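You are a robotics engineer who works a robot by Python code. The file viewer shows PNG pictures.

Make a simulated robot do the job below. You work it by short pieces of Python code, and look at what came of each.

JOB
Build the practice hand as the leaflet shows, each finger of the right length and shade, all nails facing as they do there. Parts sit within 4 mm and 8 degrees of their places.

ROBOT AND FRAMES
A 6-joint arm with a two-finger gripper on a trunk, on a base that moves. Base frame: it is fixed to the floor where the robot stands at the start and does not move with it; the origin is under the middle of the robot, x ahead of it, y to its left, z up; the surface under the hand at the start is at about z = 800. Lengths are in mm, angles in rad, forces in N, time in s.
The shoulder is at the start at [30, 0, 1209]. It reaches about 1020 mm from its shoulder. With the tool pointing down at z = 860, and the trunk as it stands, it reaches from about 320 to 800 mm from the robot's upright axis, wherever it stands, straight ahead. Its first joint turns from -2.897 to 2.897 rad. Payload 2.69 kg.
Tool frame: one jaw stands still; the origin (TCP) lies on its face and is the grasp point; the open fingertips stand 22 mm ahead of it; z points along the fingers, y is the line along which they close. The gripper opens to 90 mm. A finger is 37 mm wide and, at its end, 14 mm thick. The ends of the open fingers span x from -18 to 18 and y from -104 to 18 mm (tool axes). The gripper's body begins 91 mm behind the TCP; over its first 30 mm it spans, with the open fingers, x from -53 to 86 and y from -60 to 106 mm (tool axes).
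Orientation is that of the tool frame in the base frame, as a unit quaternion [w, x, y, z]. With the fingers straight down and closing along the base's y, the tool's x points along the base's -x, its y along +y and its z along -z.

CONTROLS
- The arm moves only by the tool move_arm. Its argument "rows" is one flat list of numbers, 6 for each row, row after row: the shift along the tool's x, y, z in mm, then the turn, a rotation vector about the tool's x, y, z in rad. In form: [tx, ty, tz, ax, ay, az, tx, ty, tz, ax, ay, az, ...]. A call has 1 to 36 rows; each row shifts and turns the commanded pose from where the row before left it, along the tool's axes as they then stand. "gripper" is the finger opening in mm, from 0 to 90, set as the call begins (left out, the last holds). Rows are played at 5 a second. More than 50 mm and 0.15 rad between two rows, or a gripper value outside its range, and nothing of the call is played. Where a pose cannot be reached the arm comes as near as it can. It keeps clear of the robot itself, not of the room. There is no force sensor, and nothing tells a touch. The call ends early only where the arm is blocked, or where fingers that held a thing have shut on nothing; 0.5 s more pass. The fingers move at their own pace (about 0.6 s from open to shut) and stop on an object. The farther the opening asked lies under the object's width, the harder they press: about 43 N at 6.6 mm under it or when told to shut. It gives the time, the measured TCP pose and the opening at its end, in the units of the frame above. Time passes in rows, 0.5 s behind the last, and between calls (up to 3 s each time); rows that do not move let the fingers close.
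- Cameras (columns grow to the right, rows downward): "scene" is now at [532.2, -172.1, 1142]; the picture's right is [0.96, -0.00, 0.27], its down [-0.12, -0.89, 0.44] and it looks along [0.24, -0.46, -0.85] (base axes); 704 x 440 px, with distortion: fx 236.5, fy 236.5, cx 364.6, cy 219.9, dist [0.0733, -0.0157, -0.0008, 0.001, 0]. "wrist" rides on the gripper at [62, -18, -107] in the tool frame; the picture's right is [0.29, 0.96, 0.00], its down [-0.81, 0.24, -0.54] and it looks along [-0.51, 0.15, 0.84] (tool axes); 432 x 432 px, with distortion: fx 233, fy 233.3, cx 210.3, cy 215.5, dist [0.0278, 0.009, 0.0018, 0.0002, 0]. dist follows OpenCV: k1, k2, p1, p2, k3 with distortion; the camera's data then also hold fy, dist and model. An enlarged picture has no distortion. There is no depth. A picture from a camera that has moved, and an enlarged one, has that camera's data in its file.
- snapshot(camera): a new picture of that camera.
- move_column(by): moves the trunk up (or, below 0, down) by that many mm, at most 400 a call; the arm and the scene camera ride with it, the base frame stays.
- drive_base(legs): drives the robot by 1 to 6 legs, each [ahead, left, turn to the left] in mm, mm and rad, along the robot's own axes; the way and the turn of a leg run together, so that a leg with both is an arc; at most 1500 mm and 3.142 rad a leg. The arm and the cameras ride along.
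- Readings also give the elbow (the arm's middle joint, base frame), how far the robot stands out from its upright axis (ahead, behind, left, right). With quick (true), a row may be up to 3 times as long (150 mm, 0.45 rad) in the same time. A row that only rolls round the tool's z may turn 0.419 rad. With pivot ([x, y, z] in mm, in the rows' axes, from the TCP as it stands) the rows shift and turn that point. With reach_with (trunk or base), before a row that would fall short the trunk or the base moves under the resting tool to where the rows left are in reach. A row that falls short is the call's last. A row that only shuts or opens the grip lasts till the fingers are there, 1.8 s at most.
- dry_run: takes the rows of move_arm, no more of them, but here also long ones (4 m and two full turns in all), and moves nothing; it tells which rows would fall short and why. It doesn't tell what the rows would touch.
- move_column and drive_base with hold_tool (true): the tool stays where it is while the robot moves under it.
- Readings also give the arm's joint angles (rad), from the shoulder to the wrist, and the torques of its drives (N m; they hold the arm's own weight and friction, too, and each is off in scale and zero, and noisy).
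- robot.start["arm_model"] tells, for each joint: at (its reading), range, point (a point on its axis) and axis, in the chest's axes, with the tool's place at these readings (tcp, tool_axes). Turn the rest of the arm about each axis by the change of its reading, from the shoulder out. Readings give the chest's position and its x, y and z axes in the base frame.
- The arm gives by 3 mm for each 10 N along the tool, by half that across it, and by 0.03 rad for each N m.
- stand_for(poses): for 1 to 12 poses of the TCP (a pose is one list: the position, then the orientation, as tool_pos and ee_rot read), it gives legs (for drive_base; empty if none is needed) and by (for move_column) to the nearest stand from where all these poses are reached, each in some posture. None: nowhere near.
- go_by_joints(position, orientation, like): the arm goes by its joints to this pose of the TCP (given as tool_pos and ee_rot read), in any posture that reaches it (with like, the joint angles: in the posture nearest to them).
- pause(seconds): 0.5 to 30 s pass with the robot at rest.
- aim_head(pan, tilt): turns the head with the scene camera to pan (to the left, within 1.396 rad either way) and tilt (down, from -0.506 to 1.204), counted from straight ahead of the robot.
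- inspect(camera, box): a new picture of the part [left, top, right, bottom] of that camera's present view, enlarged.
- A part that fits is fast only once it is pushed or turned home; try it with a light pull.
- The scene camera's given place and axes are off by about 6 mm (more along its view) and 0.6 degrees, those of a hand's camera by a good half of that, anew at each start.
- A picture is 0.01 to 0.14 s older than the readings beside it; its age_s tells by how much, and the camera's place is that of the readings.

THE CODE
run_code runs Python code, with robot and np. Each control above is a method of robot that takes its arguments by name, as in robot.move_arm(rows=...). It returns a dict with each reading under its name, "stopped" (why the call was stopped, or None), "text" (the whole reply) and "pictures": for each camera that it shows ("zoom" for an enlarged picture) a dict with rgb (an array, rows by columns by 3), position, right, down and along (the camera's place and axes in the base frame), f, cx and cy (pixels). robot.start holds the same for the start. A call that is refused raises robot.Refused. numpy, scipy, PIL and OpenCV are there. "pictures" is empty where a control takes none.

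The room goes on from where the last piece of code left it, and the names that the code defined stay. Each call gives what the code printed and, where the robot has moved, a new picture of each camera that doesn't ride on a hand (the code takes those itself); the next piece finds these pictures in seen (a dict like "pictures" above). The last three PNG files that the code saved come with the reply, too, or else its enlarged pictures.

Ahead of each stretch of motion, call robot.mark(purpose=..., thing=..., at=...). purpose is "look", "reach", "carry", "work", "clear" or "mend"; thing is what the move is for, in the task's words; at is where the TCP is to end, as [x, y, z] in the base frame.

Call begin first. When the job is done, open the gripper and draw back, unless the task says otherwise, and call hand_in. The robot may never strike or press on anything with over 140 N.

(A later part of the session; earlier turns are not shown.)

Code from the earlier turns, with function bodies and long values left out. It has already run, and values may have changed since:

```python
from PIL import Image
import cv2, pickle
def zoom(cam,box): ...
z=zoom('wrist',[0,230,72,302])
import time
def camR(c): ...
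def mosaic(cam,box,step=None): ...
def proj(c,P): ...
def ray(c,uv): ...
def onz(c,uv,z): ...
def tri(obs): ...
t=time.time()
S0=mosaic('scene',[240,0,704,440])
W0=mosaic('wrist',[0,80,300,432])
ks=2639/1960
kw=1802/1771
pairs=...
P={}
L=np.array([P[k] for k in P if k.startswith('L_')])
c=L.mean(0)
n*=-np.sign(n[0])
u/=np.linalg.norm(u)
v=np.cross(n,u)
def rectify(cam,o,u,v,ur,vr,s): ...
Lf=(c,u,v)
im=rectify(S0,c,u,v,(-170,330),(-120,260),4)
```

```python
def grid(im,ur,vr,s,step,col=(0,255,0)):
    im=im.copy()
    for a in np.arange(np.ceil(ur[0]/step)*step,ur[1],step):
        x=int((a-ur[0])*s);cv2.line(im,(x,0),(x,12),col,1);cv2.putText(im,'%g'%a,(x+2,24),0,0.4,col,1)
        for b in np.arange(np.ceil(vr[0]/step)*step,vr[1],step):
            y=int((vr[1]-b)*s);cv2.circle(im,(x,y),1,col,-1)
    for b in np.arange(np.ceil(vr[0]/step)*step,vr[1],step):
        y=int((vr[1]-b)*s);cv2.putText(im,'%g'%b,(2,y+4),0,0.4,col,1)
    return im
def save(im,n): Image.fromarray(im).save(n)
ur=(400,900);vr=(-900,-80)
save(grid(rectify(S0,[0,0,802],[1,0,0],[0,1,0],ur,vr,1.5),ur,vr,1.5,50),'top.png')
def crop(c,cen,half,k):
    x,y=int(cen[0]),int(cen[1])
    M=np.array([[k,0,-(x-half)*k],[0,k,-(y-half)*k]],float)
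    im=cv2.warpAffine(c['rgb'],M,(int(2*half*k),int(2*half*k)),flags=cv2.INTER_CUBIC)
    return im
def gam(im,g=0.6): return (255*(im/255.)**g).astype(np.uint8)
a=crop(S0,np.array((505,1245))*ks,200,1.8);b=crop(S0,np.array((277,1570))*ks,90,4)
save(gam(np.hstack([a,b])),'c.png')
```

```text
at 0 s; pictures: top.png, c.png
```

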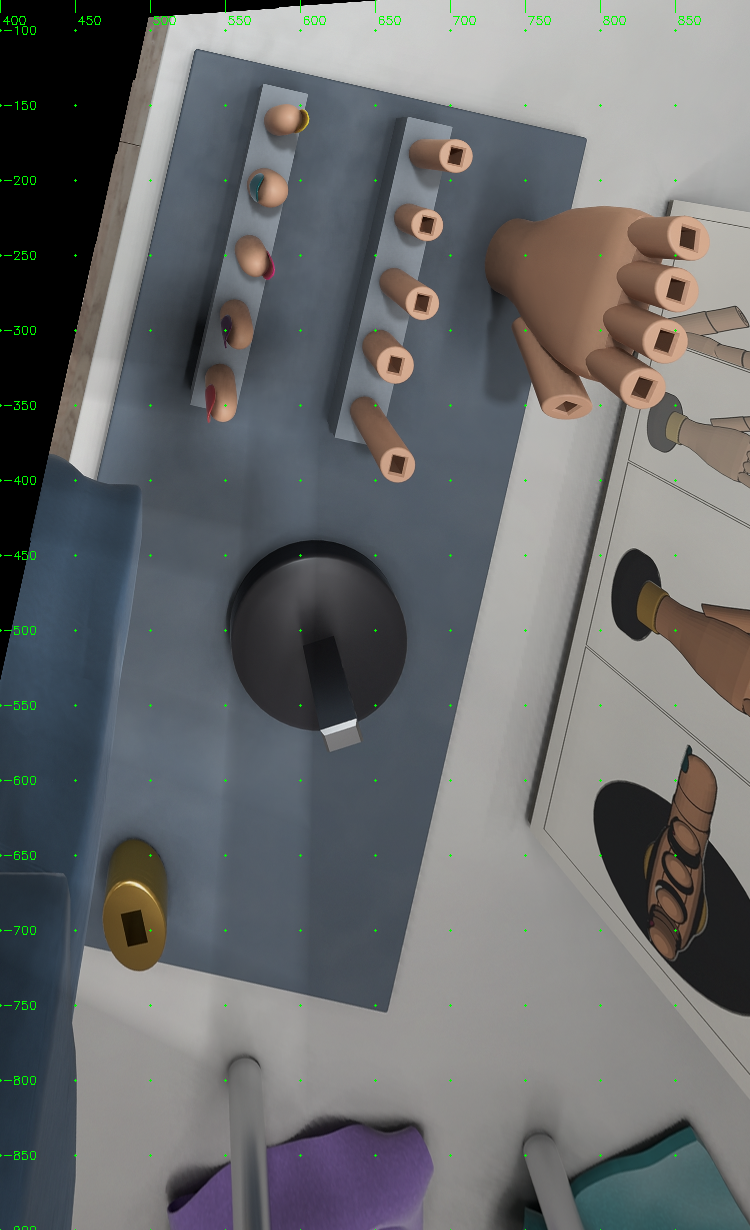

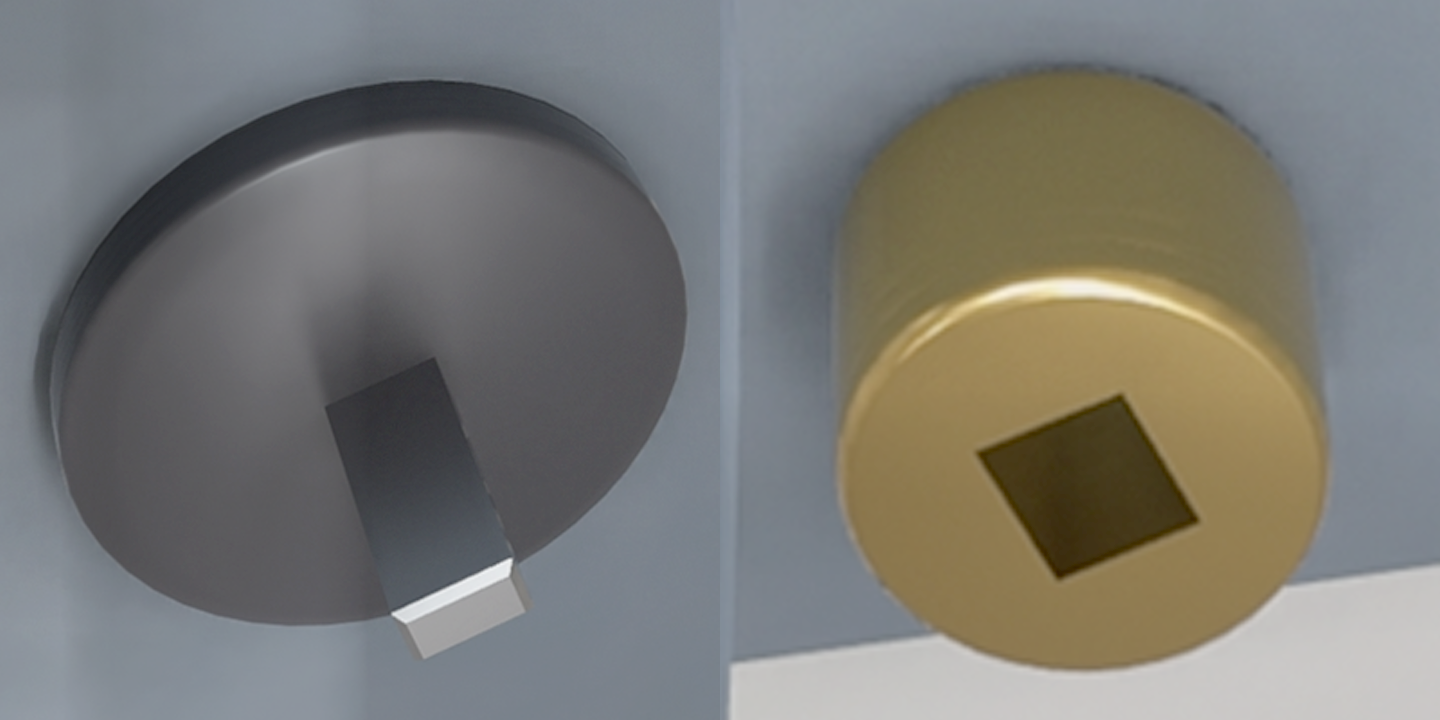

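```python
from scipy.spatial.transform import Rotation as Rot, Slerp
from scipy.optimize import least_squares
print(robot.start['tool_pos'],robot.start['ee_rot'])
robot.mark(purpose='reach',thing='cuff ring of the practice hand',at=[587,-286,1073])
r1=robot.drive_base(legs=[[80,-45,0]])
print(r1['text'])
S1=mosaic('scene',[200,0,640,440])
W1=mosaic('wrist',[0,20,340,432])
print({a:b for a,b in S1.items() if a!='rgb'});print({a:b for a,b in W1.items() if a!='rgb'})
```

```text
[507.4, -240.6, 1073.0] [-0.001, 0.0, 1.0, 0.0]
time: 1.5
tool_pos: [585.9, -286.5, 1071.1]
ee_rot: [-0.002, 0.0, 1.0, 0.0]
width: 90.0
joint angles: [0.468, 0.511, 0.0, 1.826, 0.002, 0.805, -0.469]
joint torques: [-0.12, -27.53, -0.24, -7.34, 0.12, 0.0, 0.0]
elbow: [318.5, -151.0, 1544.7]
trunk travel left (down, up): [-277.0, 263.0]
robot x, y, heading: [79.4, -44.7, -0.002]
stands out: [574.0, 270.0, 270.0, 348.0]
chest position: [82.6, -47.9, 1208.1]
chest axes: [[1.0, 0.0, -0.0033], [0.0, 1.0, 0.0015], [0.0033, -0.0015, 1.0]]
head pan, tilt: [-0.276, 0.48]
{'position': array([ 612.5, -218.7, 1141.5]), 'right': array([ 0.963, -0.001,  0.269]), 'down': array([-0.124, -0.888,  0.442]), 'along': array([ 0.239, -0.459, -0.856]), 'f': 1420.0, 'cx': 967.4084217733653, 'cy': 1270.2685153872167, 'age_s': 0.021}
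{'position': array([ 524.6, -305.8, 1178.5]), 'right': array([-0.289,  0.957,  0.004]), 'down': array([0.811, 0.243, 0.533]), 'along': array([ 0.509,  0.157, -0.846]), 'f': 1420.0, 'cx': 1257.2070353888537, 'cy': 1175.2976275039068, 'age_s': 0.033}
at 1 s; pictures: scene, 156_zoom.png, 157_zoom.png, 158_zoom.png
```

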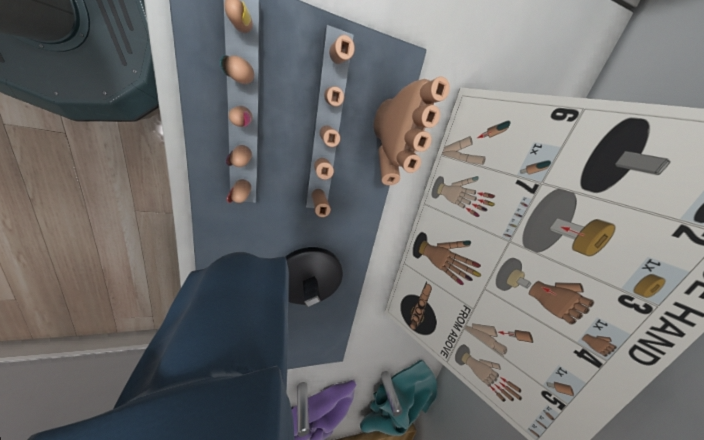

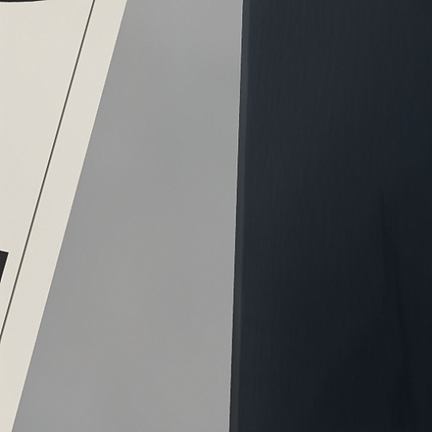

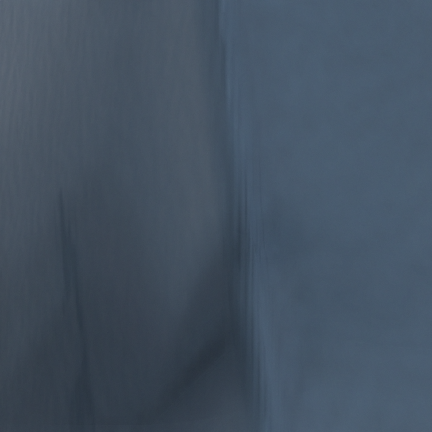

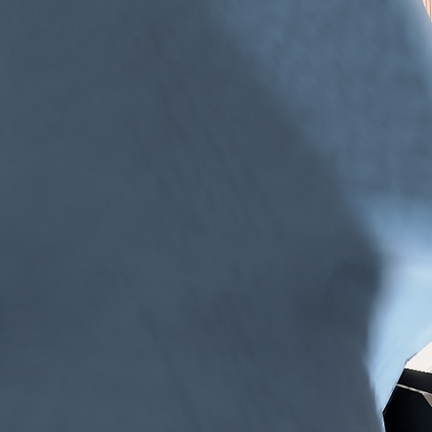

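```python
r=robot.snapshot(camera='wrist');print({k:v for k,v in r.items() if k!='pictures'})
print({a:b for a,b in r['pictures']['wrist'].items() if a!='rgb'})
print({a:b for a,b in seen['scene'].items() if a!='rgb'})
print(robot.dry_run(rows=[0,0,0,0,0,0]))
save(cv2.resize(W1['rgb'],None,fx=.5,fy=.5,interpolation=cv2.INTER_AREA),'a.png')
save(cv2.resize(S1['rgb'],None,fx=.5,fy=.5,interpolation=cv2.INTER_AREA),'b.png')
```

```text
{'stopped': None, 'text': 'taken', 'taken': ''}
{'position': array([ 524.6, -305.8, 1178.5]), 'right': array([-0.289,  0.957,  0.004]), 'down': array([0.811, 0.243, 0.533]), 'along': array([ 0.509,  0.157, -0.846]), 'f': 233.0, 'cx': 210.3, 'cy': 215.5, 'fy': 233.3, 'dist': array([0.028, 0.009, 0.002, 0.   , 0.   ]), 'model': 'radial', 'age_s': 0.033}
{'position': array([ 612.5, -218.7, 1141.5]), 'right': array([ 0.963, -0.001,  0.269]), 'down': array([-0.124, -0.888,  0.442]), 'along': array([ 0.239, -0.459, -0.856]), 'f': 236.5, 'cx': 364.6, 'cy': 219.9, 'fy': 236.5, 'dist': array([ 0.073, -0.016, -0.001,  0.001,  0.   ]), 'model': 'radial', 'age_s': 0.021}
{'stopped': None, 'text': 'every row is in reach', 'every row is in reach': '', 'pictures': {}}
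at 1 s; pictures: scene, a.png, b.png
```

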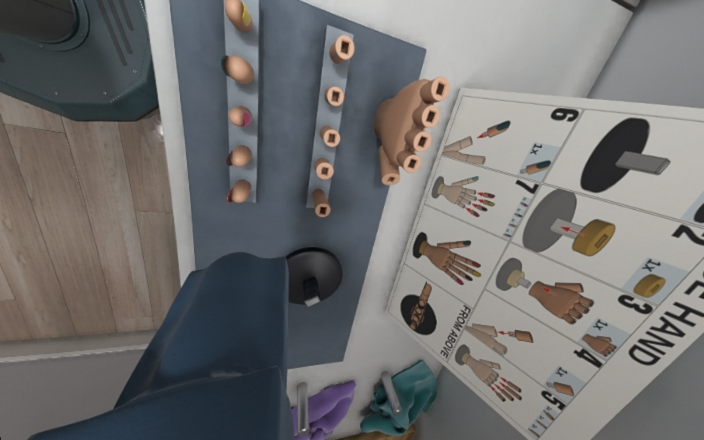

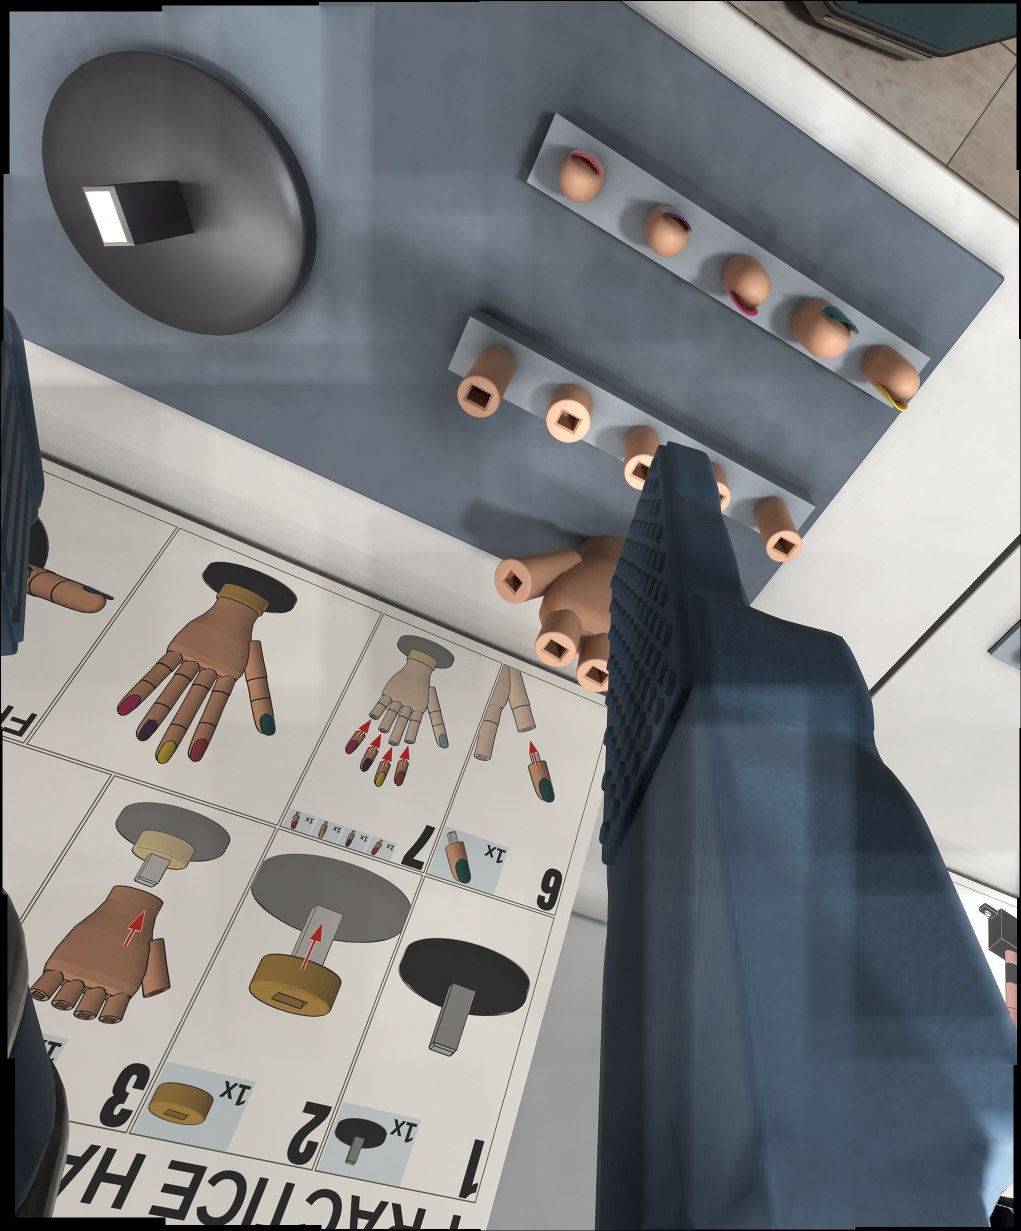

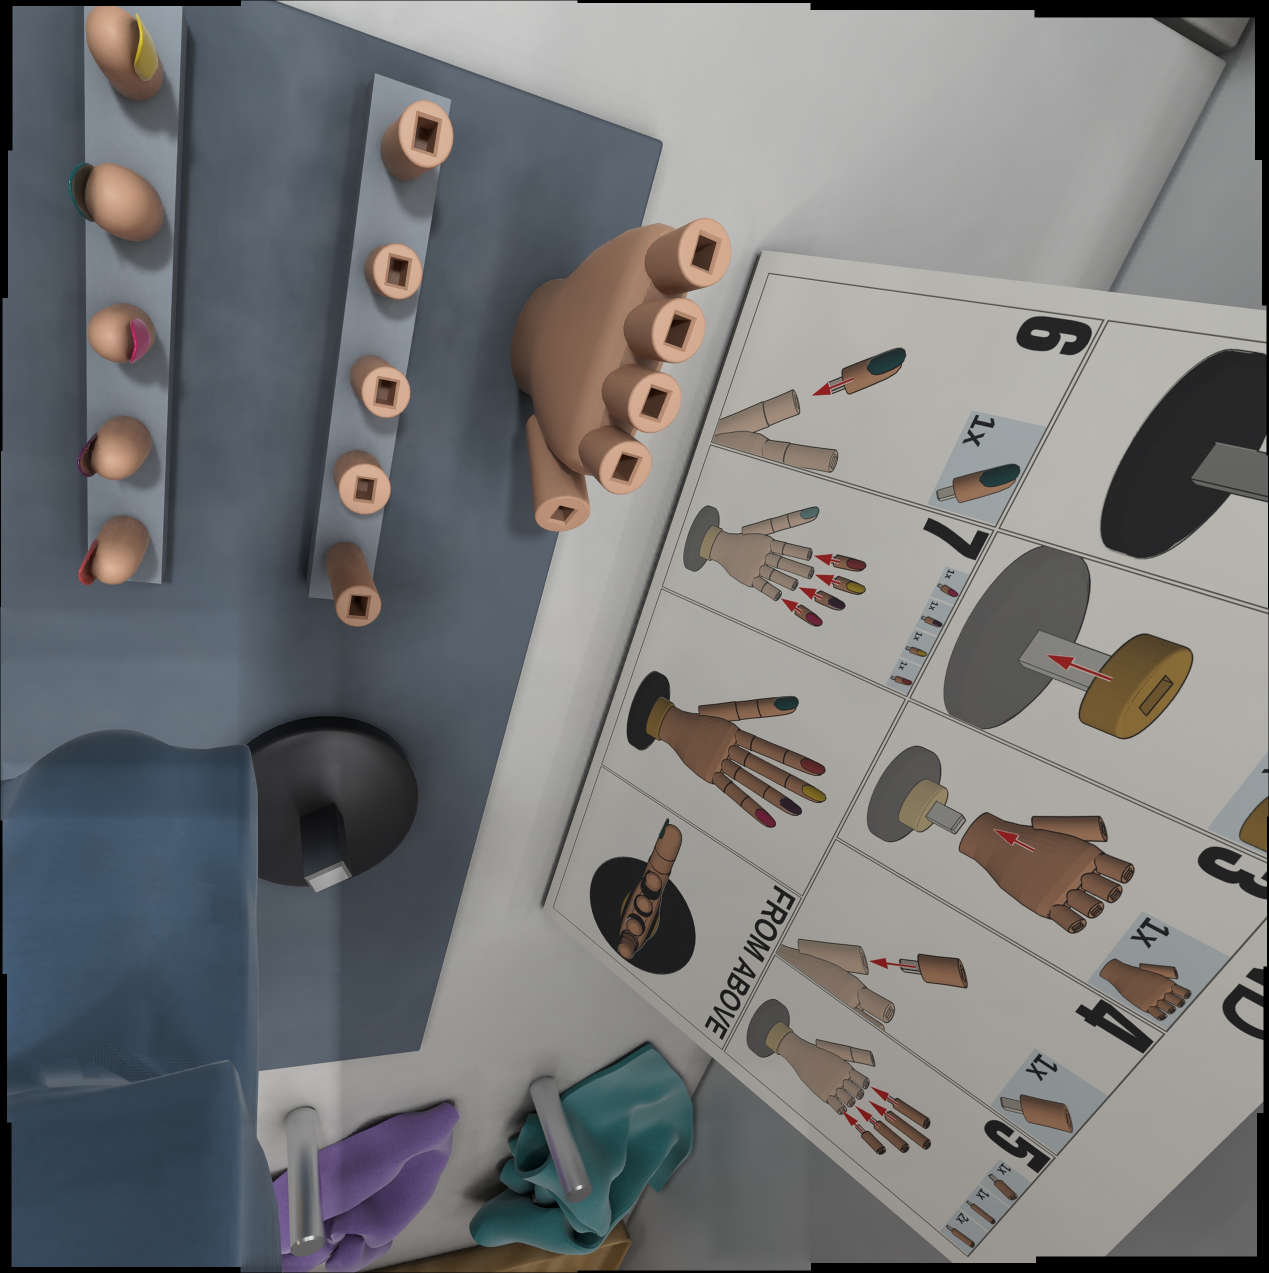

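```python
def uncrop(cen,half,k,p): return np.array([int(cen[0])-half+p[0]/k,int(cen[1])-half+p[1]/k])
cc=np.array((277,1570))*ks
hc=[uncrop(cc,90,4,(x-720,y)) for x,y in [(976,453),(1122,394),(1199,520),(1058,580)]]
for z in (816,818,820):
    H=np.array([onz(S0,p,z) for p in hc]);print(z,H.mean(0),np.linalg.norm(H-np.roll(H,1,0),axis=1),np.degrees(np.arctan2(*(H[0]+H[1]-H[2]-H[3])[1::-1])),np.degrees(np.arctan2(*(H[2]+H[1]-H[0]-H[3])[1::-1])))
cs=np.array((505,1245))*ks
pt=[uncrop(cs,200,1.8,p) for p in [(404,623),(509,574),(525,611),(423,659)]]
pw=[np.array(p)*2. for p in [(110,187),(128,243),(104,245),(84,190)]]
for a,b in zip(pt,pw): print(tri([(S0,a),(W1,b)]))
print(tri([(S0,uncrop(cs,200,1.8,(326,406))),(W1,(178*2,181*2))]),tri([(S0,uncrop(cs,200,1.8,(434,357))),(W1,(193*2,232*2))]))

def Rz(a): return Rot.from_euler('z',a,degrees=True).as_matrix()
def Ry(a): return Rot.from_euler('y',a,degrees=True).as_matrix()
def Rx(a): return Rot.from_euler('x',a,degrees=True).as_matrix()
RD=np.diag([-1.,1,-1])
def Rt(psi,tilt=0): return Rz(psi)@RD@Ry(-tilt)   # tilt>0: top of tool leans toward tool +x
def q2R(q): return Rot.from_quat([q[1],q[2],q[3],q[0]]).as_matrix()
def rv(R): return Rot.from_matrix(R).as_rotvec()
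def ex(v): return Rot.from_rotvec(v).as_matrix()
def orth(R):
    U,_,V=np.linalg.svd(R);return U@V
for W,rr in ((W0,robot.start),(W1,r1)):
    R=q2R(rr['ee_rot']);print(R.T@(W['position']-rr['tool_pos']));print((camR(W)@R).round(4).tolist())
def plan(p0,R0,wps,vmax=45,wmax=0.14,vend=8,vstart=14,acc=14):
    """wps: (pos,R,blend radius). Returns a list of poses, one per row, on a rounded path."""
    pts=[np.array(p0,float)]+[np.array(w[0],float) for w in wps];Rs=[R0]+[w[1] for w in wps]
    bl=[0]+[w[2] if len(w)>2 else 0 for w in wps]
    def seg(i,t): return pts[i]+(pts[i+1]-pts[i])*t, i+t
    def Rat(u):
        i=min(int(u),len(pts)-2);return Rs[i]@ex(rv(Rs[i].T@Rs[i+1])*(u-i))
    L=[max(np.linalg.norm(pts[i+1]-pts[i]),1e-6) for i in range(len(pts)-1)]
    D=[];n=len(L)
    for i in range(n):
        ta=min(bl[i]/L[i],0.5 if i<n-1 else 0.9) if i>0 else 0
        tb=1-min(bl[i+1]/L[i],0.5 if i>0 else 0.9) if i<n-1 else 1
        for t in np.linspace(ta,tb,60): D.append(seg(i,t))
        if i<n-1 and bl[i+1]>0:
            a=seg(i,tb);b=seg(i,1);c=seg(i+1,min(bl[i+1]/L[i+1],0.5 if i+1<n-1 else 0.9))
            for t in np.linspace(0,1,40)[1:-1]:
                D.append(tuple((1-t)**2*a[j]+2*t*(1-t)*b[j]+t*t*c[j] for j in (0,1)))
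    Pp=np.array([d[0] for d in D]);U=np.array([d[1] for d in D]);RR=[Rat(u) for u in U]
    ds=[max(np.linalg.norm(Pp[i+1]-Pp[i]),np.linalg.norm(rv(RR[i].T@RR[i+1]))/wmax*vmax)+1e-9 for i in range(len(D)-1)]
    s=np.r_[0,np.cumsum(ds)];N=1
    while True:
        k=np.arange(N);v=np.minimum(np.minimum(vstart+acc*k,vend+acc*k[::-1]),vmax)
        if v.sum()>=s[-1]:break
        N+=1
    sk=np.cumsum(v)/v.sum()*s[-1]
    return [(np.array([np.interp(x,s,Pp[:,j]) for j in range(3)]),Rat(np.interp(x,s,U))) for x in sk]
def torows(p,R,poses):
    rows=[]
    for q,Q in poses:
        rows+=list(R.T@(q-p))+list(rv(R.T@Q));p,R=q,Q
    return [float(x) for x in rows]
```

```text
816 [ 491.025 -676.905  816.   ] [21.159 13.059 20.826 13.022] 102.34954035749753 13.079800343977848
818 [ 491.277 -673.808  818.   ] [21.029 12.979 20.698 12.942] 102.34954035749767 13.079800343977638
820 [ 491.53  -670.711  820.   ] [20.899 12.899 20.57  12.862] 102.34954035749767 13.079800343977508
(array([ 596.397, -486.491,  873.   ]), [1.92, 1.92])
(array([ 613.991, -481.537,  872.65 ]), [1.14, 1.14])
(array([ 617.076, -490.542,  872.557]), [0.77, 0.77])
(array([ 600.033, -496.467,  872.042]), [1.47, 1.47])
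(array([ 595.631, -485.958,  826.179]), [1.31, 1.31]) (array([ 614.713, -480.685,  825.322]), [1.29, 1.29])
[  64.112  -18.9   -105.872]
[[0.2894, 0.9572, -0.0007], [-0.8073, 0.2436, -0.5375], [-0.5143, 0.1562, 0.8434]]
[  61.729  -19.3   -107.154]
[[0.2889, 0.9574, -0.0024], [-0.8086, 0.2426, -0.536], [-0.5126, 0.157, 0.8442]]
at 1 s; pictures: none, as the robot has not moved
```

```python
cmd=[np.array([586.3,-287.2,1071.5]),RD.copy()]
LOG=[]
def go(wps,grip=None,dry=False,tail=0,quiet=False,**kw):
    poses=plan(cmd[0],cmd[1],wps,**kw)
    rows=torows(cmd[0],cmd[1],poses)+[0.]*6*tail
    if dry: print(len(poses),robot.dry_run(rows=rows)['text']);return
    r=robot.move_arm(rows=rows,**({} if grip is None else {'gripper':float(grip)}))
    cmd[0],cmd[1]=poses[-1][0].copy(),poses[-1][1].copy()
    return rep(r,len(poses))
def rep(r,n=0):
    global last
    last=r
    c=r['pictures'].get('wrist') or robot.snapshot(camera='wrist')['pictures']['wrist']
    r['cam']=c
    LOG.append(dict(cmd=(cmd[0].copy(),cmd[1].copy()),r={k:v for k,v in r.items() if k not in('pictures','cam')},cam={k:v for k,v in c.items() if k!='rgb'}))
    R=cmd[1]
    print('rows',n,'t',r['time'],'stopped',r['stopped'],'pos',r['tool_pos'],'w',r['width'],'| tcp-cmd(tool)',(R.T@(r['tool_pos']-cmd[0])).round(1),'rot mrad',(1e3*rv(R.T@q2R(r['ee_rot']))).round(0),'| cam in cmd',(R.T@(c['position']-cmd[0])).round(1),(1e3*rv(orth(R.T@camR(c).T@CW0))).round(1))
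    return r
CW0=orth(camR(W0)@RD)
def grip(w,n=1):
    return rep(robot.move_arm(rows=[0.]*6*n,gripper=float(w)))
R=Rt(-77.3);p=np.array([491,-674,895.])+R[:,1]*23
go([(p,R)],dry=True)
robot.mark(purpose='reach',thing='cuff ring',at=[float(p[0]),float(p[1]),828])
r=go([(p,R)],grip=56)
print(r['text'],list(r['pictures']))
W2=mosaic('wrist',[0,20,340,400])
def small(c,k=.4): return cv2.resize(c['rgb'],None,fx=k,fy=k,interpolation=cv2.INTER_AREA)
save(small(W2,.5),'a.png')
```

```text
13 every row is in reach
rows 13 t 5.2 stopped None pos [512.7, -666.8, 894.8] w 56.1 | tcp-cmd(tool) [ 2.3 -0.2  0.2] rot mrad [ 0. -3.  1.] | cam in cmd [  63.9  -18.9 -108. ] [ 2.4 -4.2  2.7]
time: 5.2
tool_pos: [512.7, -666.8, 894.8]
ee_rot: [0.001, 0.625, 0.781, -0.001]
width: 56.1
joint angles: [0.995, 1.241, 0.0, 0.888, 0.0, 1.007, 0.354]
joint torques: [-0.09, -38.51, -0.6, -8.43, 0.15, -0.02, -0.01]
elbow: [325.7, -375.8, 1305.7]
joints allow a turn about the tool's z of: [2.618, -3.316]
trunk travel left (down, up): [-277.0, 263.0]
robot x, y, heading: [79.3, -44.6, -0.002]
stands out: [553.0, 270.0, 270.0, 680.0]
chest position: [82.4, -50.6, 1207.8]
chest axes: [[1.0, 0.0, -0.0026], [0.0, 1.0, 0.0034], [0.0026, -0.0034, 1.0]]
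head pan, tilt: [-0.276, 0.48] []
at 5 s; pictures: scene, a.png
```

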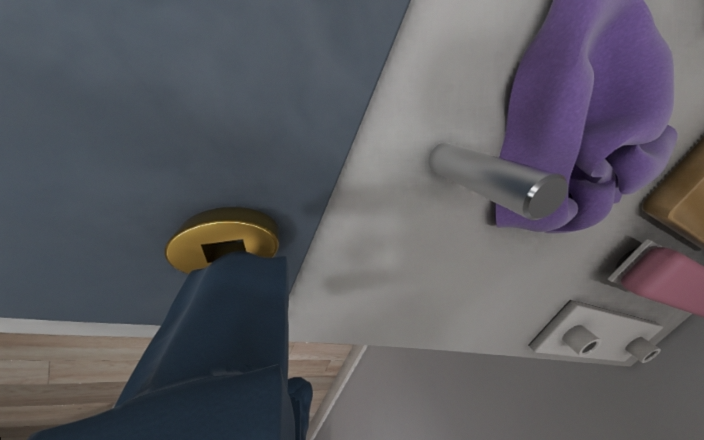

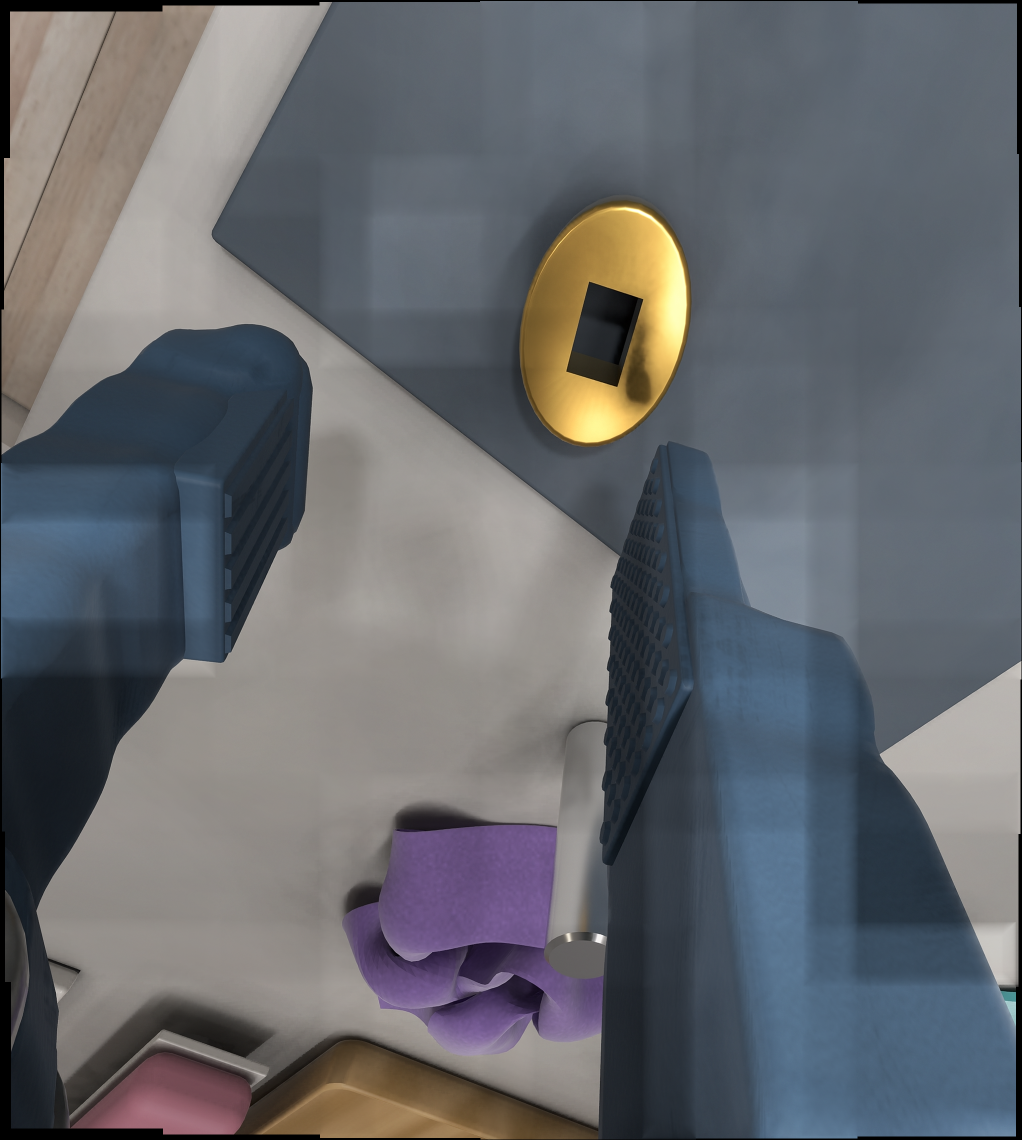

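```python
S2=mosaic('scene',[120,0,704,400])
for S,W in((S0,W0),(S1,W1),(S2,W2)):
    Rw=orth(camR(W)).T@CW0
    print((Rw.T@(S['position']-W['position'])).round(2),(1e3*rv(orth(camR(S))@Rw)).round(1))
save(small(S2,.4),'a.png')
def incam(c,pos=(62,-18,-107)):
    o=dict(c);o['position']=np.array(pos,float);o['right'],o['down'],o['along']=CW0;return o
def ony(c,uv,y):
    d=ray(c,uv);return c['position']+d*(y-c['position'][1])/d[1]
T=incam(W2)
for p in [(661,447),(613,573),(603,860),(686,686)]: print('fixed',p,ony(T,np.array(p)*2,1))
for p in [(226,483),(228,655),(298,385),(292,520),(312,390),(303,525),(285,330)]: print('mov',p,ony(T,np.array(p)*2,-56))
T=incam(W1)
for p in [(44,490),(25,645),(22,335),(8,310)]: print('mov90',p,ony(T,np.array(p)*2,-90))
```

```text
[-88.7  87.4  37. ] [-408.8 -722.5 2962.4]
[-88.01  87.1   36.74] [-412.6 -721.9 2962. ]
[-87.04  86.72  37.35] [-407.9 -721.1 2966. ]
fixed (661, 447) [19.276  1.    12.623]
fixed (613, 573) [-11.733   1.     18.522]
fixed (603, 860) [-11.82    1.    -50.411]
fixed (686, 686) [ 19.153   1.    -52.141]
mov (226, 483) [ 11.915 -56.    -24.018]
mov (228, 655) [-17.142 -56.    -23.496]
mov (298, 385) [ 17.969 -56.     -1.584]
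mov (292, 520) [ -5.726 -56.     -1.088]
mov (312, 390) [ 15.297 -56.      4.391]
mov (303, 525) [ -9.552 -56.      4.186]
mov (285, 330) [ 27.514 -56.     -7.286]
mov90 (44, 490) [ -7.208 -90.     -7.561]
mov90 (25, 645) [-30.992 -90.    -16.462]
mov90 (22, 335) [ 16.57  -90.     -7.311]
mov90 (8, 310) [ 20.29  -90.     -9.085]
at 5 s; pictures: a.png
```

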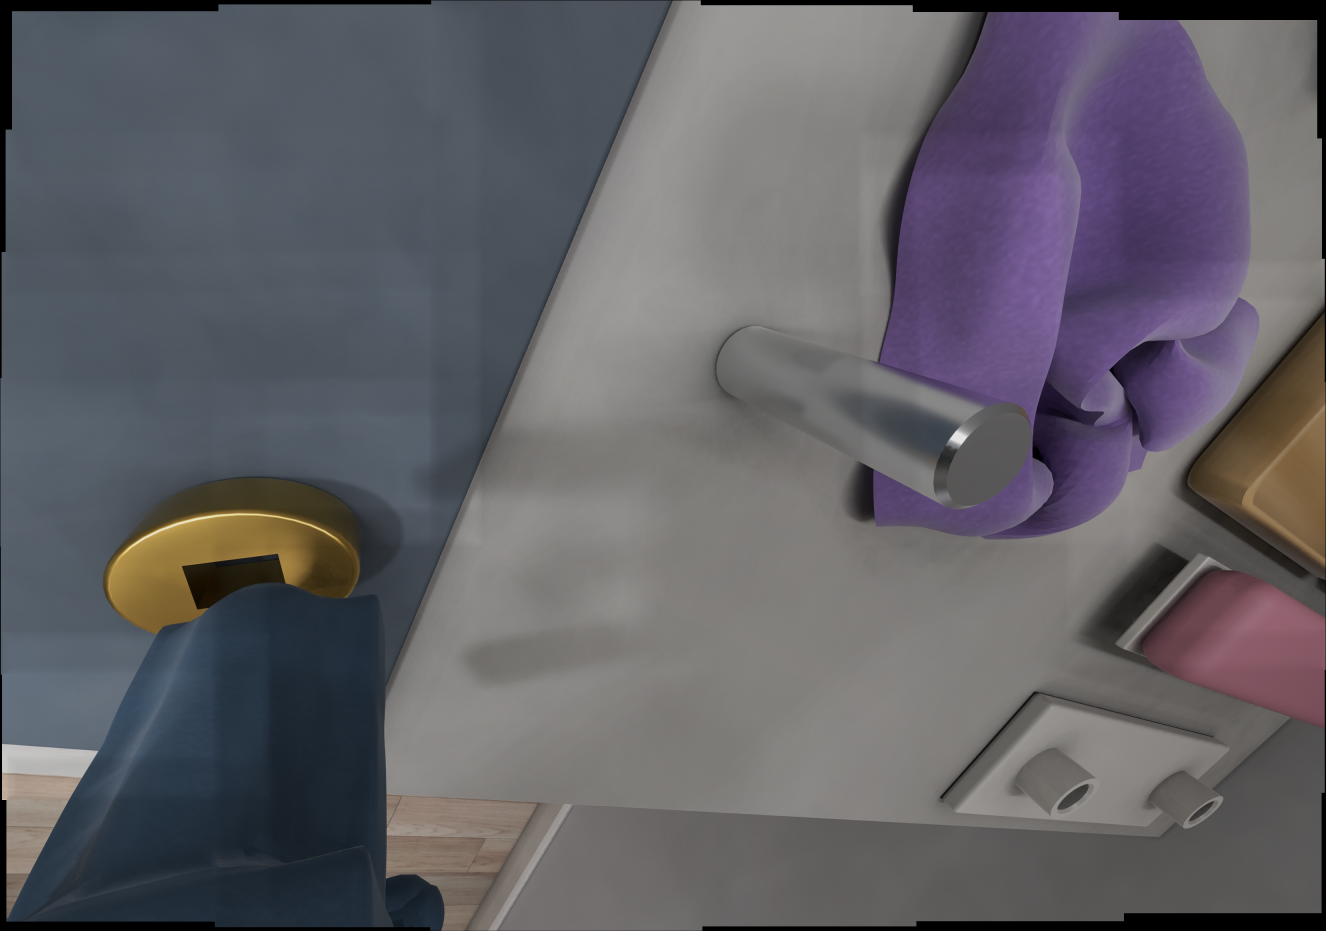

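```python
w=robot.snapshot(camera='wrist')['pictures']['wrist']
a=cv2.resize(w['rgb'],(800,800),interpolation=cv2.INTER_CUBIC)
b=crop(W2,(400,1000),400,1);c=crop(W1,(400,1000),400,1)[:,:200]
save(gam(np.hstack([a,b,c]),0.55),'a.png')
```

```text
at 5 s; pictures: a.png
```

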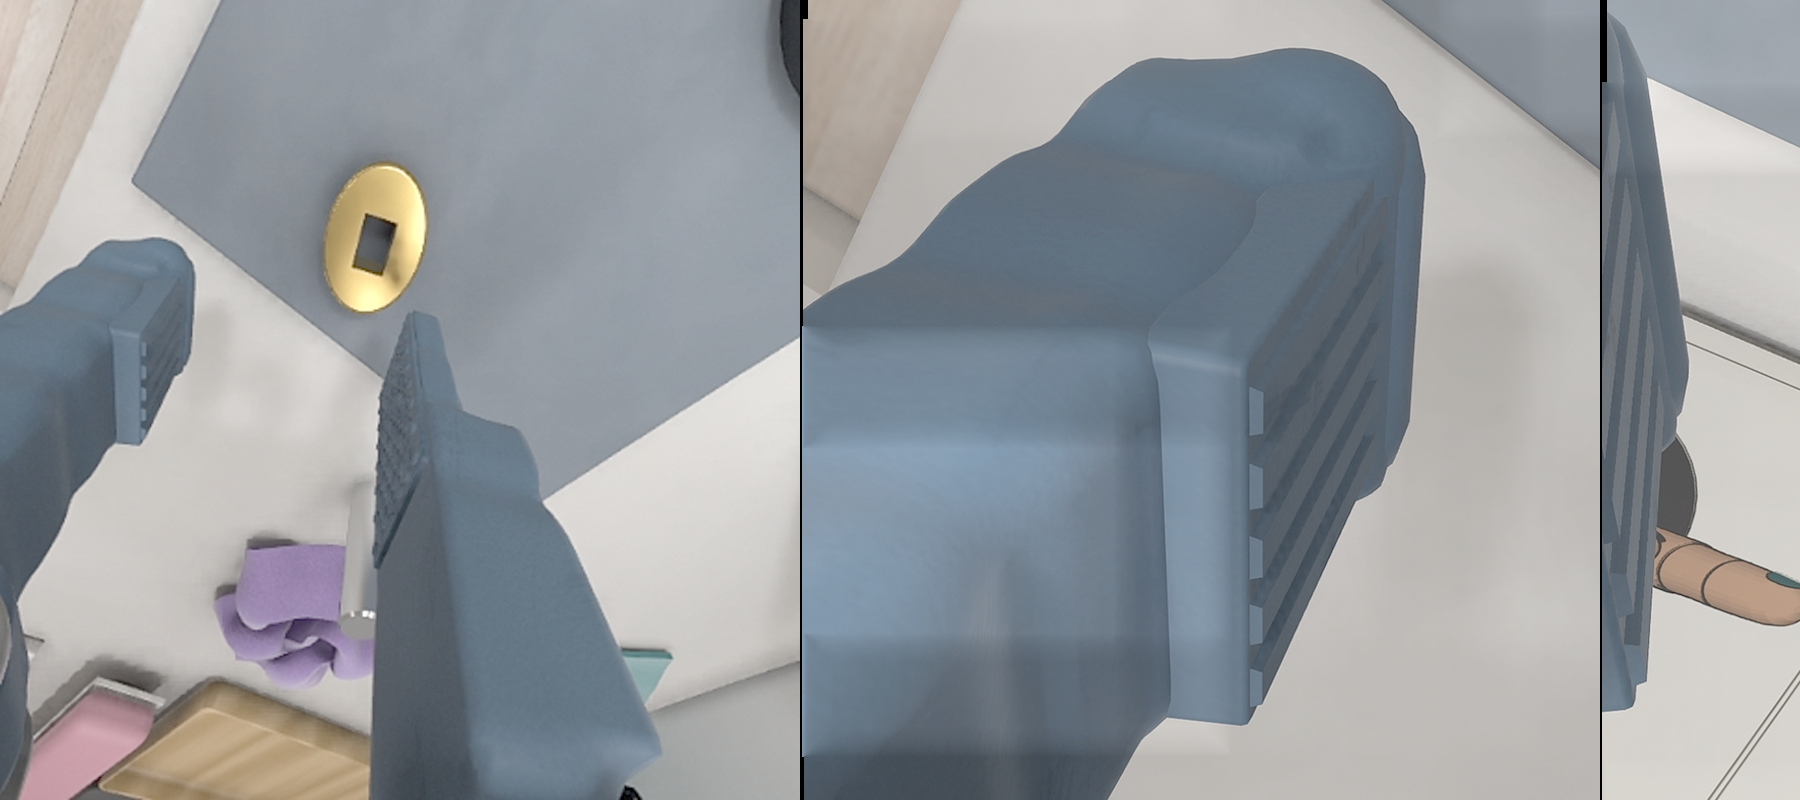

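```python
# nominal (reported) mounts, averaged
ST=[dict(S=S0,W=W0,r=robot.start),dict(S=S1,W=W1,r=r1),dict(S=S2,W=W2,r=last)]
def nominal():
    global NOM
    NOM={}
    for k in 'SW':
        ps=[];Rs=[]
        for s in ST:
            if k not in s: continue
            R=q2R(s['r']['ee_rot']);ps.append(R.T@(s[k]['position']-s['r']['tool_pos']));Rs.append(camR(s[k])@R)
        NOM[k]=(np.mean(ps,0),orth(np.mean(Rs,0)))
nominal();print(NOM)
def toolmeas(s):
    Rs=[q2R(s['r']['ee_rot'])]+[camR(s[k]).T@NOM[k][1] for k in 'SW' if k in s]
    R=orth(np.mean(Rs,0))
    ps=[np.array(s['r']['tool_pos'])]+[s[k]['position']-R@NOM[k][0] for k in 'SW' if k in s]
    return np.mean(ps,0),R
def gray(c):
    if 'g' not in c: c['g']=cv2.cvtColor(c['rgb'],cv2.COLOR_RGB2GRAY)
    return c['g']
def subpix(c,uv,w=6):
    p=np.array(uv,np.float32).reshape(1,1,2)
    return cv2.cornerSubPix(gray(c),p,(w,w),(1,1),(3,40,0.01))[0,0].astype(float)
OBS={}  # name -> {(station,cam):uv}
def add(n,i,k,uv,w=6):
    OBS.setdefault(n,{})[(i,k)]=subpix(ST[i][k],uv,w) if w else np.array(uv,float)
# leaflet matches through rectified pictures
c,u,v=Lf;ur=(-150,290);vr=(-95,200);sc=3
ref=cv2.cvtColor(rectify(S0,c,u,v,ur,vr,sc),cv2.COLOR_RGB2GRAY)
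fe=cv2.goodFeaturesToTrack(ref,160,0.05,25,blockSize=9)[:,0].astype(int)
def l3(p): return Lf[0]+(ur_L[0]+p[0]/3)*Lf[1]+(vr_L[1]-p[1]/3)*Lf[2]
ur_L,vr_L=ur,vr
def leafmatch(i,k,cam=None):
    cam=cam or ST[i][k];im=cv2.cvtColor(rectify(cam,*Lf,ur_L,vr_L,3),cv2.COLOR_RGB2GRAY);n=0
    for j,(x,y) in enumerate(fe):
        h=16;s=30
        if min(x,y)<h+s or x>ref.shape[1]-h-s-1 or y>ref.shape[0]-h-s-1: continue
        tp=ref[y-h:y+h+1,x-h:x+h+1]
        if (tp==0).sum()>5: continue
        m=cv2.matchTemplate(im[y-h-s:y+h+s+1,x-h-s:x+h+s+1],tp,cv2.TM_CCOEFF_NORMED)
        _,mx,_,(a,b)=cv2.minMaxLoc(m)
        if mx<0.95 or min(a,b)<1 or max(a,b)>2*s-1: continue
        da=0.5*(m[b,a-1]-m[b,a+1])/(m[b,a-1]-2*mx+m[b,a+1]);db=0.5*(m[b-1,a]-m[b+1,a])/(m[b-1,a]-2*mx+m[b+1,a])
        add('L%d'%j,0,'S',proj(S0,l3((x,y)))[0],0);add('L%d'%j,i,k,proj(cam,l3((x+a+da-s,y+b+db-s)))[0],0);n+=1
    return n
print([leafmatch(i,k) for i,k in((0,'W'),(1,'S'),(1,'W'))])
for j,p in enumerate(hc): add('cuff%d'%j,0,'S',p,4)
for j,p in enumerate([(589,282),(643,299),(618,387),(566,371)]): add('cuff%d'%j,2,'W',np.array(p)*2)
for j,p in ((1,(182,566)),(2,(278,554)),(0,(198,609))): add('cuff%d'%j,2,'S',np.array(p)*2.5)
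for j,p in enumerate(pt): add('post%d'%j,0,'S',p,3)
for j,p in enumerate(pw): add('post%d'%j,1,'W',p,4)
add('rT1',0,'S',np.array((270,964))*ks);add('rT1',0,'W',np.array((816,203))*kw);add('rT1',1,'W',(1110,226))
add('rT2',0,'S',np.array((359,243))*ks);add('rT2',0,'W',np.array((1524,596))*kw);add('rT2',1,'W',(1860,718))
add('rT3',0,'W',np.array((776,311))*kw);add('rT3',1,'W',(1054,362));add('rT3',1,'S',(322,1166))
add('rM1',0,'S',np.array((535,981))*ks);add('rM1',0,'W',np.array((696,527))*kw);add('rM1',1,'W',(942,632));add('rM1',1,'S',(618,1194))
add('rM2',0,'S',np.array((688,342))*ks);add('rM2',1,'S',(750,147));add('rM2',1,'W',(1630,1008))
add('rM3',0,'S',np.array((775,367))*ks);add('rM3',1,'S',(902,199))
add('pin',0,'S',np.array((466,1840))*ks,0);add('pin',1,'S',(617,2490),0);add('pin',2,'S',np.array((987.5,458))*2.5,0)
def montage(names,half=24,k=3,ncol=12):
    T=[]
    for n in names:
        for (i,kk),uv in OBS[n].items():
            im=gam(crop(ST[i][kk],uv,half,k),.7);p=(uv-np.array([int(uv[0]),int(uv[1])])+half)*k
            cv2.circle(im,(int(p[0]*16),int(p[1]*16)),24,(255,0,0),-1,cv2.LINE_AA,4);cv2.putText(im,'%s %s%d'%(n,kk,i),(2,12),0,0.4,(0,255,0),1);T.append(im)
    while len(T)%ncol: T.append(T[0]*0)
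    return np.vstack([np.hstack(T[i:i+ncol]) for i in range(0,len(T),ncol)])
save(montage([n for n in OBS if n[0]!='L'],30,2,11),'a.png')
```

```text
{'S': (array([-25.656,  68.025, -70.168]), array([[-0.962, -0.   , -0.272],
       [ 0.125, -0.888, -0.443],
       [-0.242, -0.46 ,  0.854]])), 'W': (array([  62.375,  -18.962, -107.131]), array([[ 0.289,  0.957, -0.001],
       [-0.808,  0.243, -0.537],
       [-0.514,  0.155,  0.844]]))}
[57, 118, 56]
at 5 s; pictures: a.png
```

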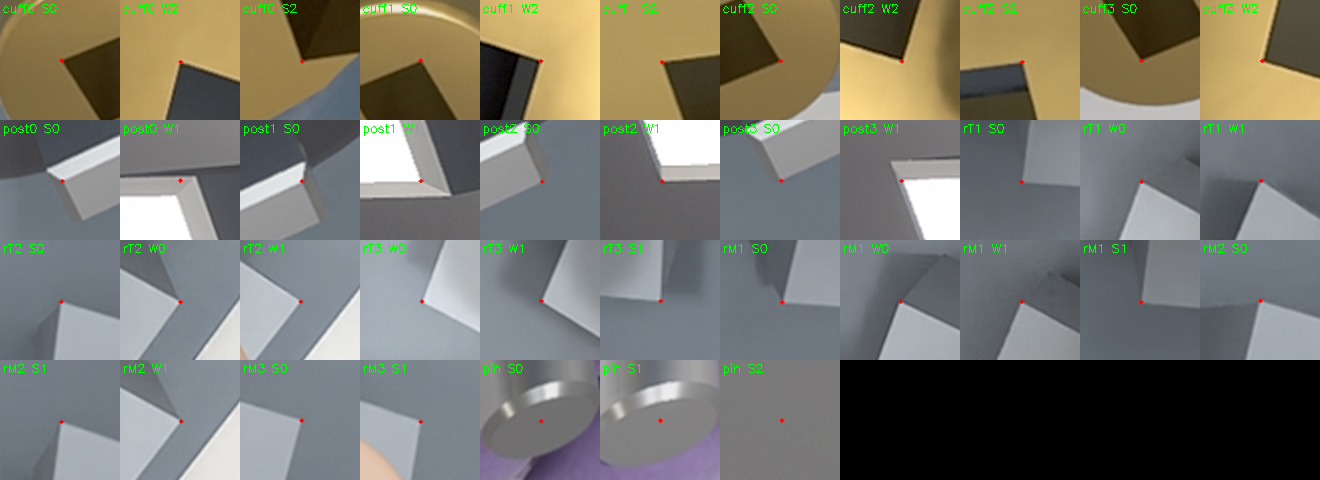

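```python
add('post0',1,'W',OBS['post0'][(1,'W')]+[-2,8],3)
from scipy.sparse import lil_matrix
def mkcam(c,k,tp,tR,m=None):
    m=MNT[k] if m is None else m
    o=dict(c);o['position']=tp+tR@(NOM[k][0]+m[:3]);o['right'],o['down'],o['along']=NOM[k][1]@ex(m[3:]*1e-3).T@tR.T
    return o
LEVEL=[['rT1','rT2','rT3','rM1','rM2','rM3']]
SIG={'pin':3.}
def BA(verbose=True):
    global MNT,PT,TP
    names=[n for n in OBS if len(OBS[n])>1];TM=[toolmeas(s) for s in ST];ns=len(ST)
    X0=np.array([tri([(ST[i][k],uv) for (i,k),uv in OBS[n].items()])[0] for n in names])
    G={}
    for j,n in enumerate(names):
        for key,uv in OBS[n].items(): G.setdefault(key,[]).append((j,uv[0],uv[1],SIG.get(n,0.6)))
    G={k:np.array(v) for k,v in G.items()}
    def unpack(x):
        return {'S':x[:6],'W':x[6:12]},[(TM[i][0]+x[12+6*i:15+6*i],ex(x[15+6*i:18+6*i]*1e-3)@TM[i][1]) for i in range(ns)],X0+x[12+6*ns:].reshape(-1,3)
    def f(x,det=False):
        m,tp,X=unpack(x);out=[];D={}
        for (i,k),g in G.items():
            e=proj(mkcam(ST[i][k],k,*tp[i],m[k]),X[g[:,0].astype(int)])-g[:,1:3];D[(i,k)]=e
            e=e/g[:,3:];nn=np.linalg.norm(e,axis=1,keepdims=True);out.append((e/(1+(nn/2)**2)**.25).ravel())
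        if det:return D
        out+=[x[:3]/3.5,x[3:6]/6,x[6:9]/2,x[9:12]/3.5,(x[12:12+6*ns].reshape(-1,6)/[.5,.5,.5,1.3,1.3,1.3]).ravel()]
        for lv in LEVEL:
            z=X[[names.index(n) for n in lv],2];out.append((z-z.mean())/0.2)
        return np.concatenate(out)
    x=np.zeros(12+6*ns+3*len(names));sol=least_squares(f,x,method='lm',max_nfev=12*len(x));x=sol.x
    MNT,TP,X=unpack(x);PT=dict(zip(names,X))
    for i,s in enumerate(ST):
        for k in 'SW':
            if k in s: s[k+'c']=mkcam(s[k],k,*TP[i])
    if verbose:
        C=np.sqrt(np.diag(np.linalg.inv(sol.jac.T@sol.jac)))
        print('S',x[:6],C[:6]);print('W',x[6:12],C[6:12]);print(x[12:12+6*ns].reshape(-1,6).round(2))
        for key,e in f(x,True).items():
            nn=np.linalg.norm(e,axis=1);print(key,len(e),np.median(nn).round(2),[(names[int(G[key][j,0])],float(nn[j].round(1))) for j in np.where(nn>2)[0]])
t=time.time();BA();print(time.time()-t)
for n in PT:
    if n[0]!='L':print(n,PT[n].round(2))
```

```text
S [ 1.494 -1.975 -0.121  1.375 -3.252 -5.067] [1.3   1.327 1.756 1.557 2.259 2.594]
W [-3.937  0.487  0.046  0.294  0.661 -0.477] [1.029 1.031 1.739 1.559 2.228 2.592]
[[ 0.17  0.09 -0.34 -0.3   0.32 -0.06]
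 [-0.05  0.04  0.17  0.37 -0.35  0.1 ]
 [-0.11 -0.13  0.17  0.09  0.2   0.29]]
(0, 'S') 142 0.08 [('post2', 4.9)]
(0, 'W') 61 0.1 []
(1, 'S') 123 0.07 []
(1, 'W') 65 0.12 []
(2, 'W') 4 0.18 []
(2, 'S') 4 0.18 []
6.498329162597656
cuff0 [ 487.34 -642.13  835.4 ]
cuff1 [ 499.5  -639.45  835.4 ]
cuff2 [ 503.89 -659.39  835.34]
cuff3 [ 491.75 -662.06  835.37]
post0 [ 598.43 -482.93  879.14]
post1 [ 614.62 -477.79  878.94]
post2 [ 618.6  -486.07  879.43]
post3 [ 601.38 -491.7   878.92]
rT1 [ 527.5  -335.02  835.2 ]
rT2 [ 570.54 -141.35  835.21]
rT3 [ 554.56 -341.13  835.14]
rM1 [ 614.64 -354.36  835.17]
rM2 [ 657.72 -160.72  835.21]
rM3 [ 684.8  -166.77  835.22]
pin [ 565.25 -790.76  890.04]
at 5 s; pictures: none, as the robot has not moved
```

```python
del OBS['post2'][(0,'S')]
print('mat',tri([(ST[0]['Sc'],np.array((171,128))*ks),(ST[0]['Wc'],np.array((1654,455))*kw),(ST[1]['Wc'],(2006,558))]),tri([(ST[0]['Sc'],np.array((1016,397))*ks),(ST[1]['Sc'],(1324,286))]),tri([(ST[0]['Sc'],np.array((599,1570))*ks),(ST[1]['Sc'],(838,2098))]))
TW=mkcam(W2,'W',np.zeros(3),np.eye(3));TS=mkcam(S2,'S',np.zeros(3),np.eye(3))
ims=[]
for w in (12,16):
    ur=(-95,35);vr=(-40,45)
    a=grid(gam(rectify(TW,[w,0,0],[0,1,0],[0,0,-1],ur,vr,5)),ur,vr,5,10);b=grid(gam(rectify(TS,[-w,0,0],[0,1,0],[0,0,-1],ur,vr,5)),ur,vr,5,10)
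    ims.append(np.hstack([a,b]))
save(np.vstack(ims),'a.png')
ur=(-30,30);vr=(-35,60)
save(grid(gam(rectify(TW,[0,0.5,0],[1,0,0],[0,0,-1],ur,vr,6)),ur,vr,6,10),'b.png')
```

```text
mat (array([ 530.027, -117.915,  816.195]), [0.03, 0.11, 0.12]) (array([ 779.463, -173.72 ,  817.391]), [0.04, 0.04]) (array([ 655.503, -731.746,  817.078]), [0.11, 0.11])
at 5 s; pictures: a.png, b.png
```

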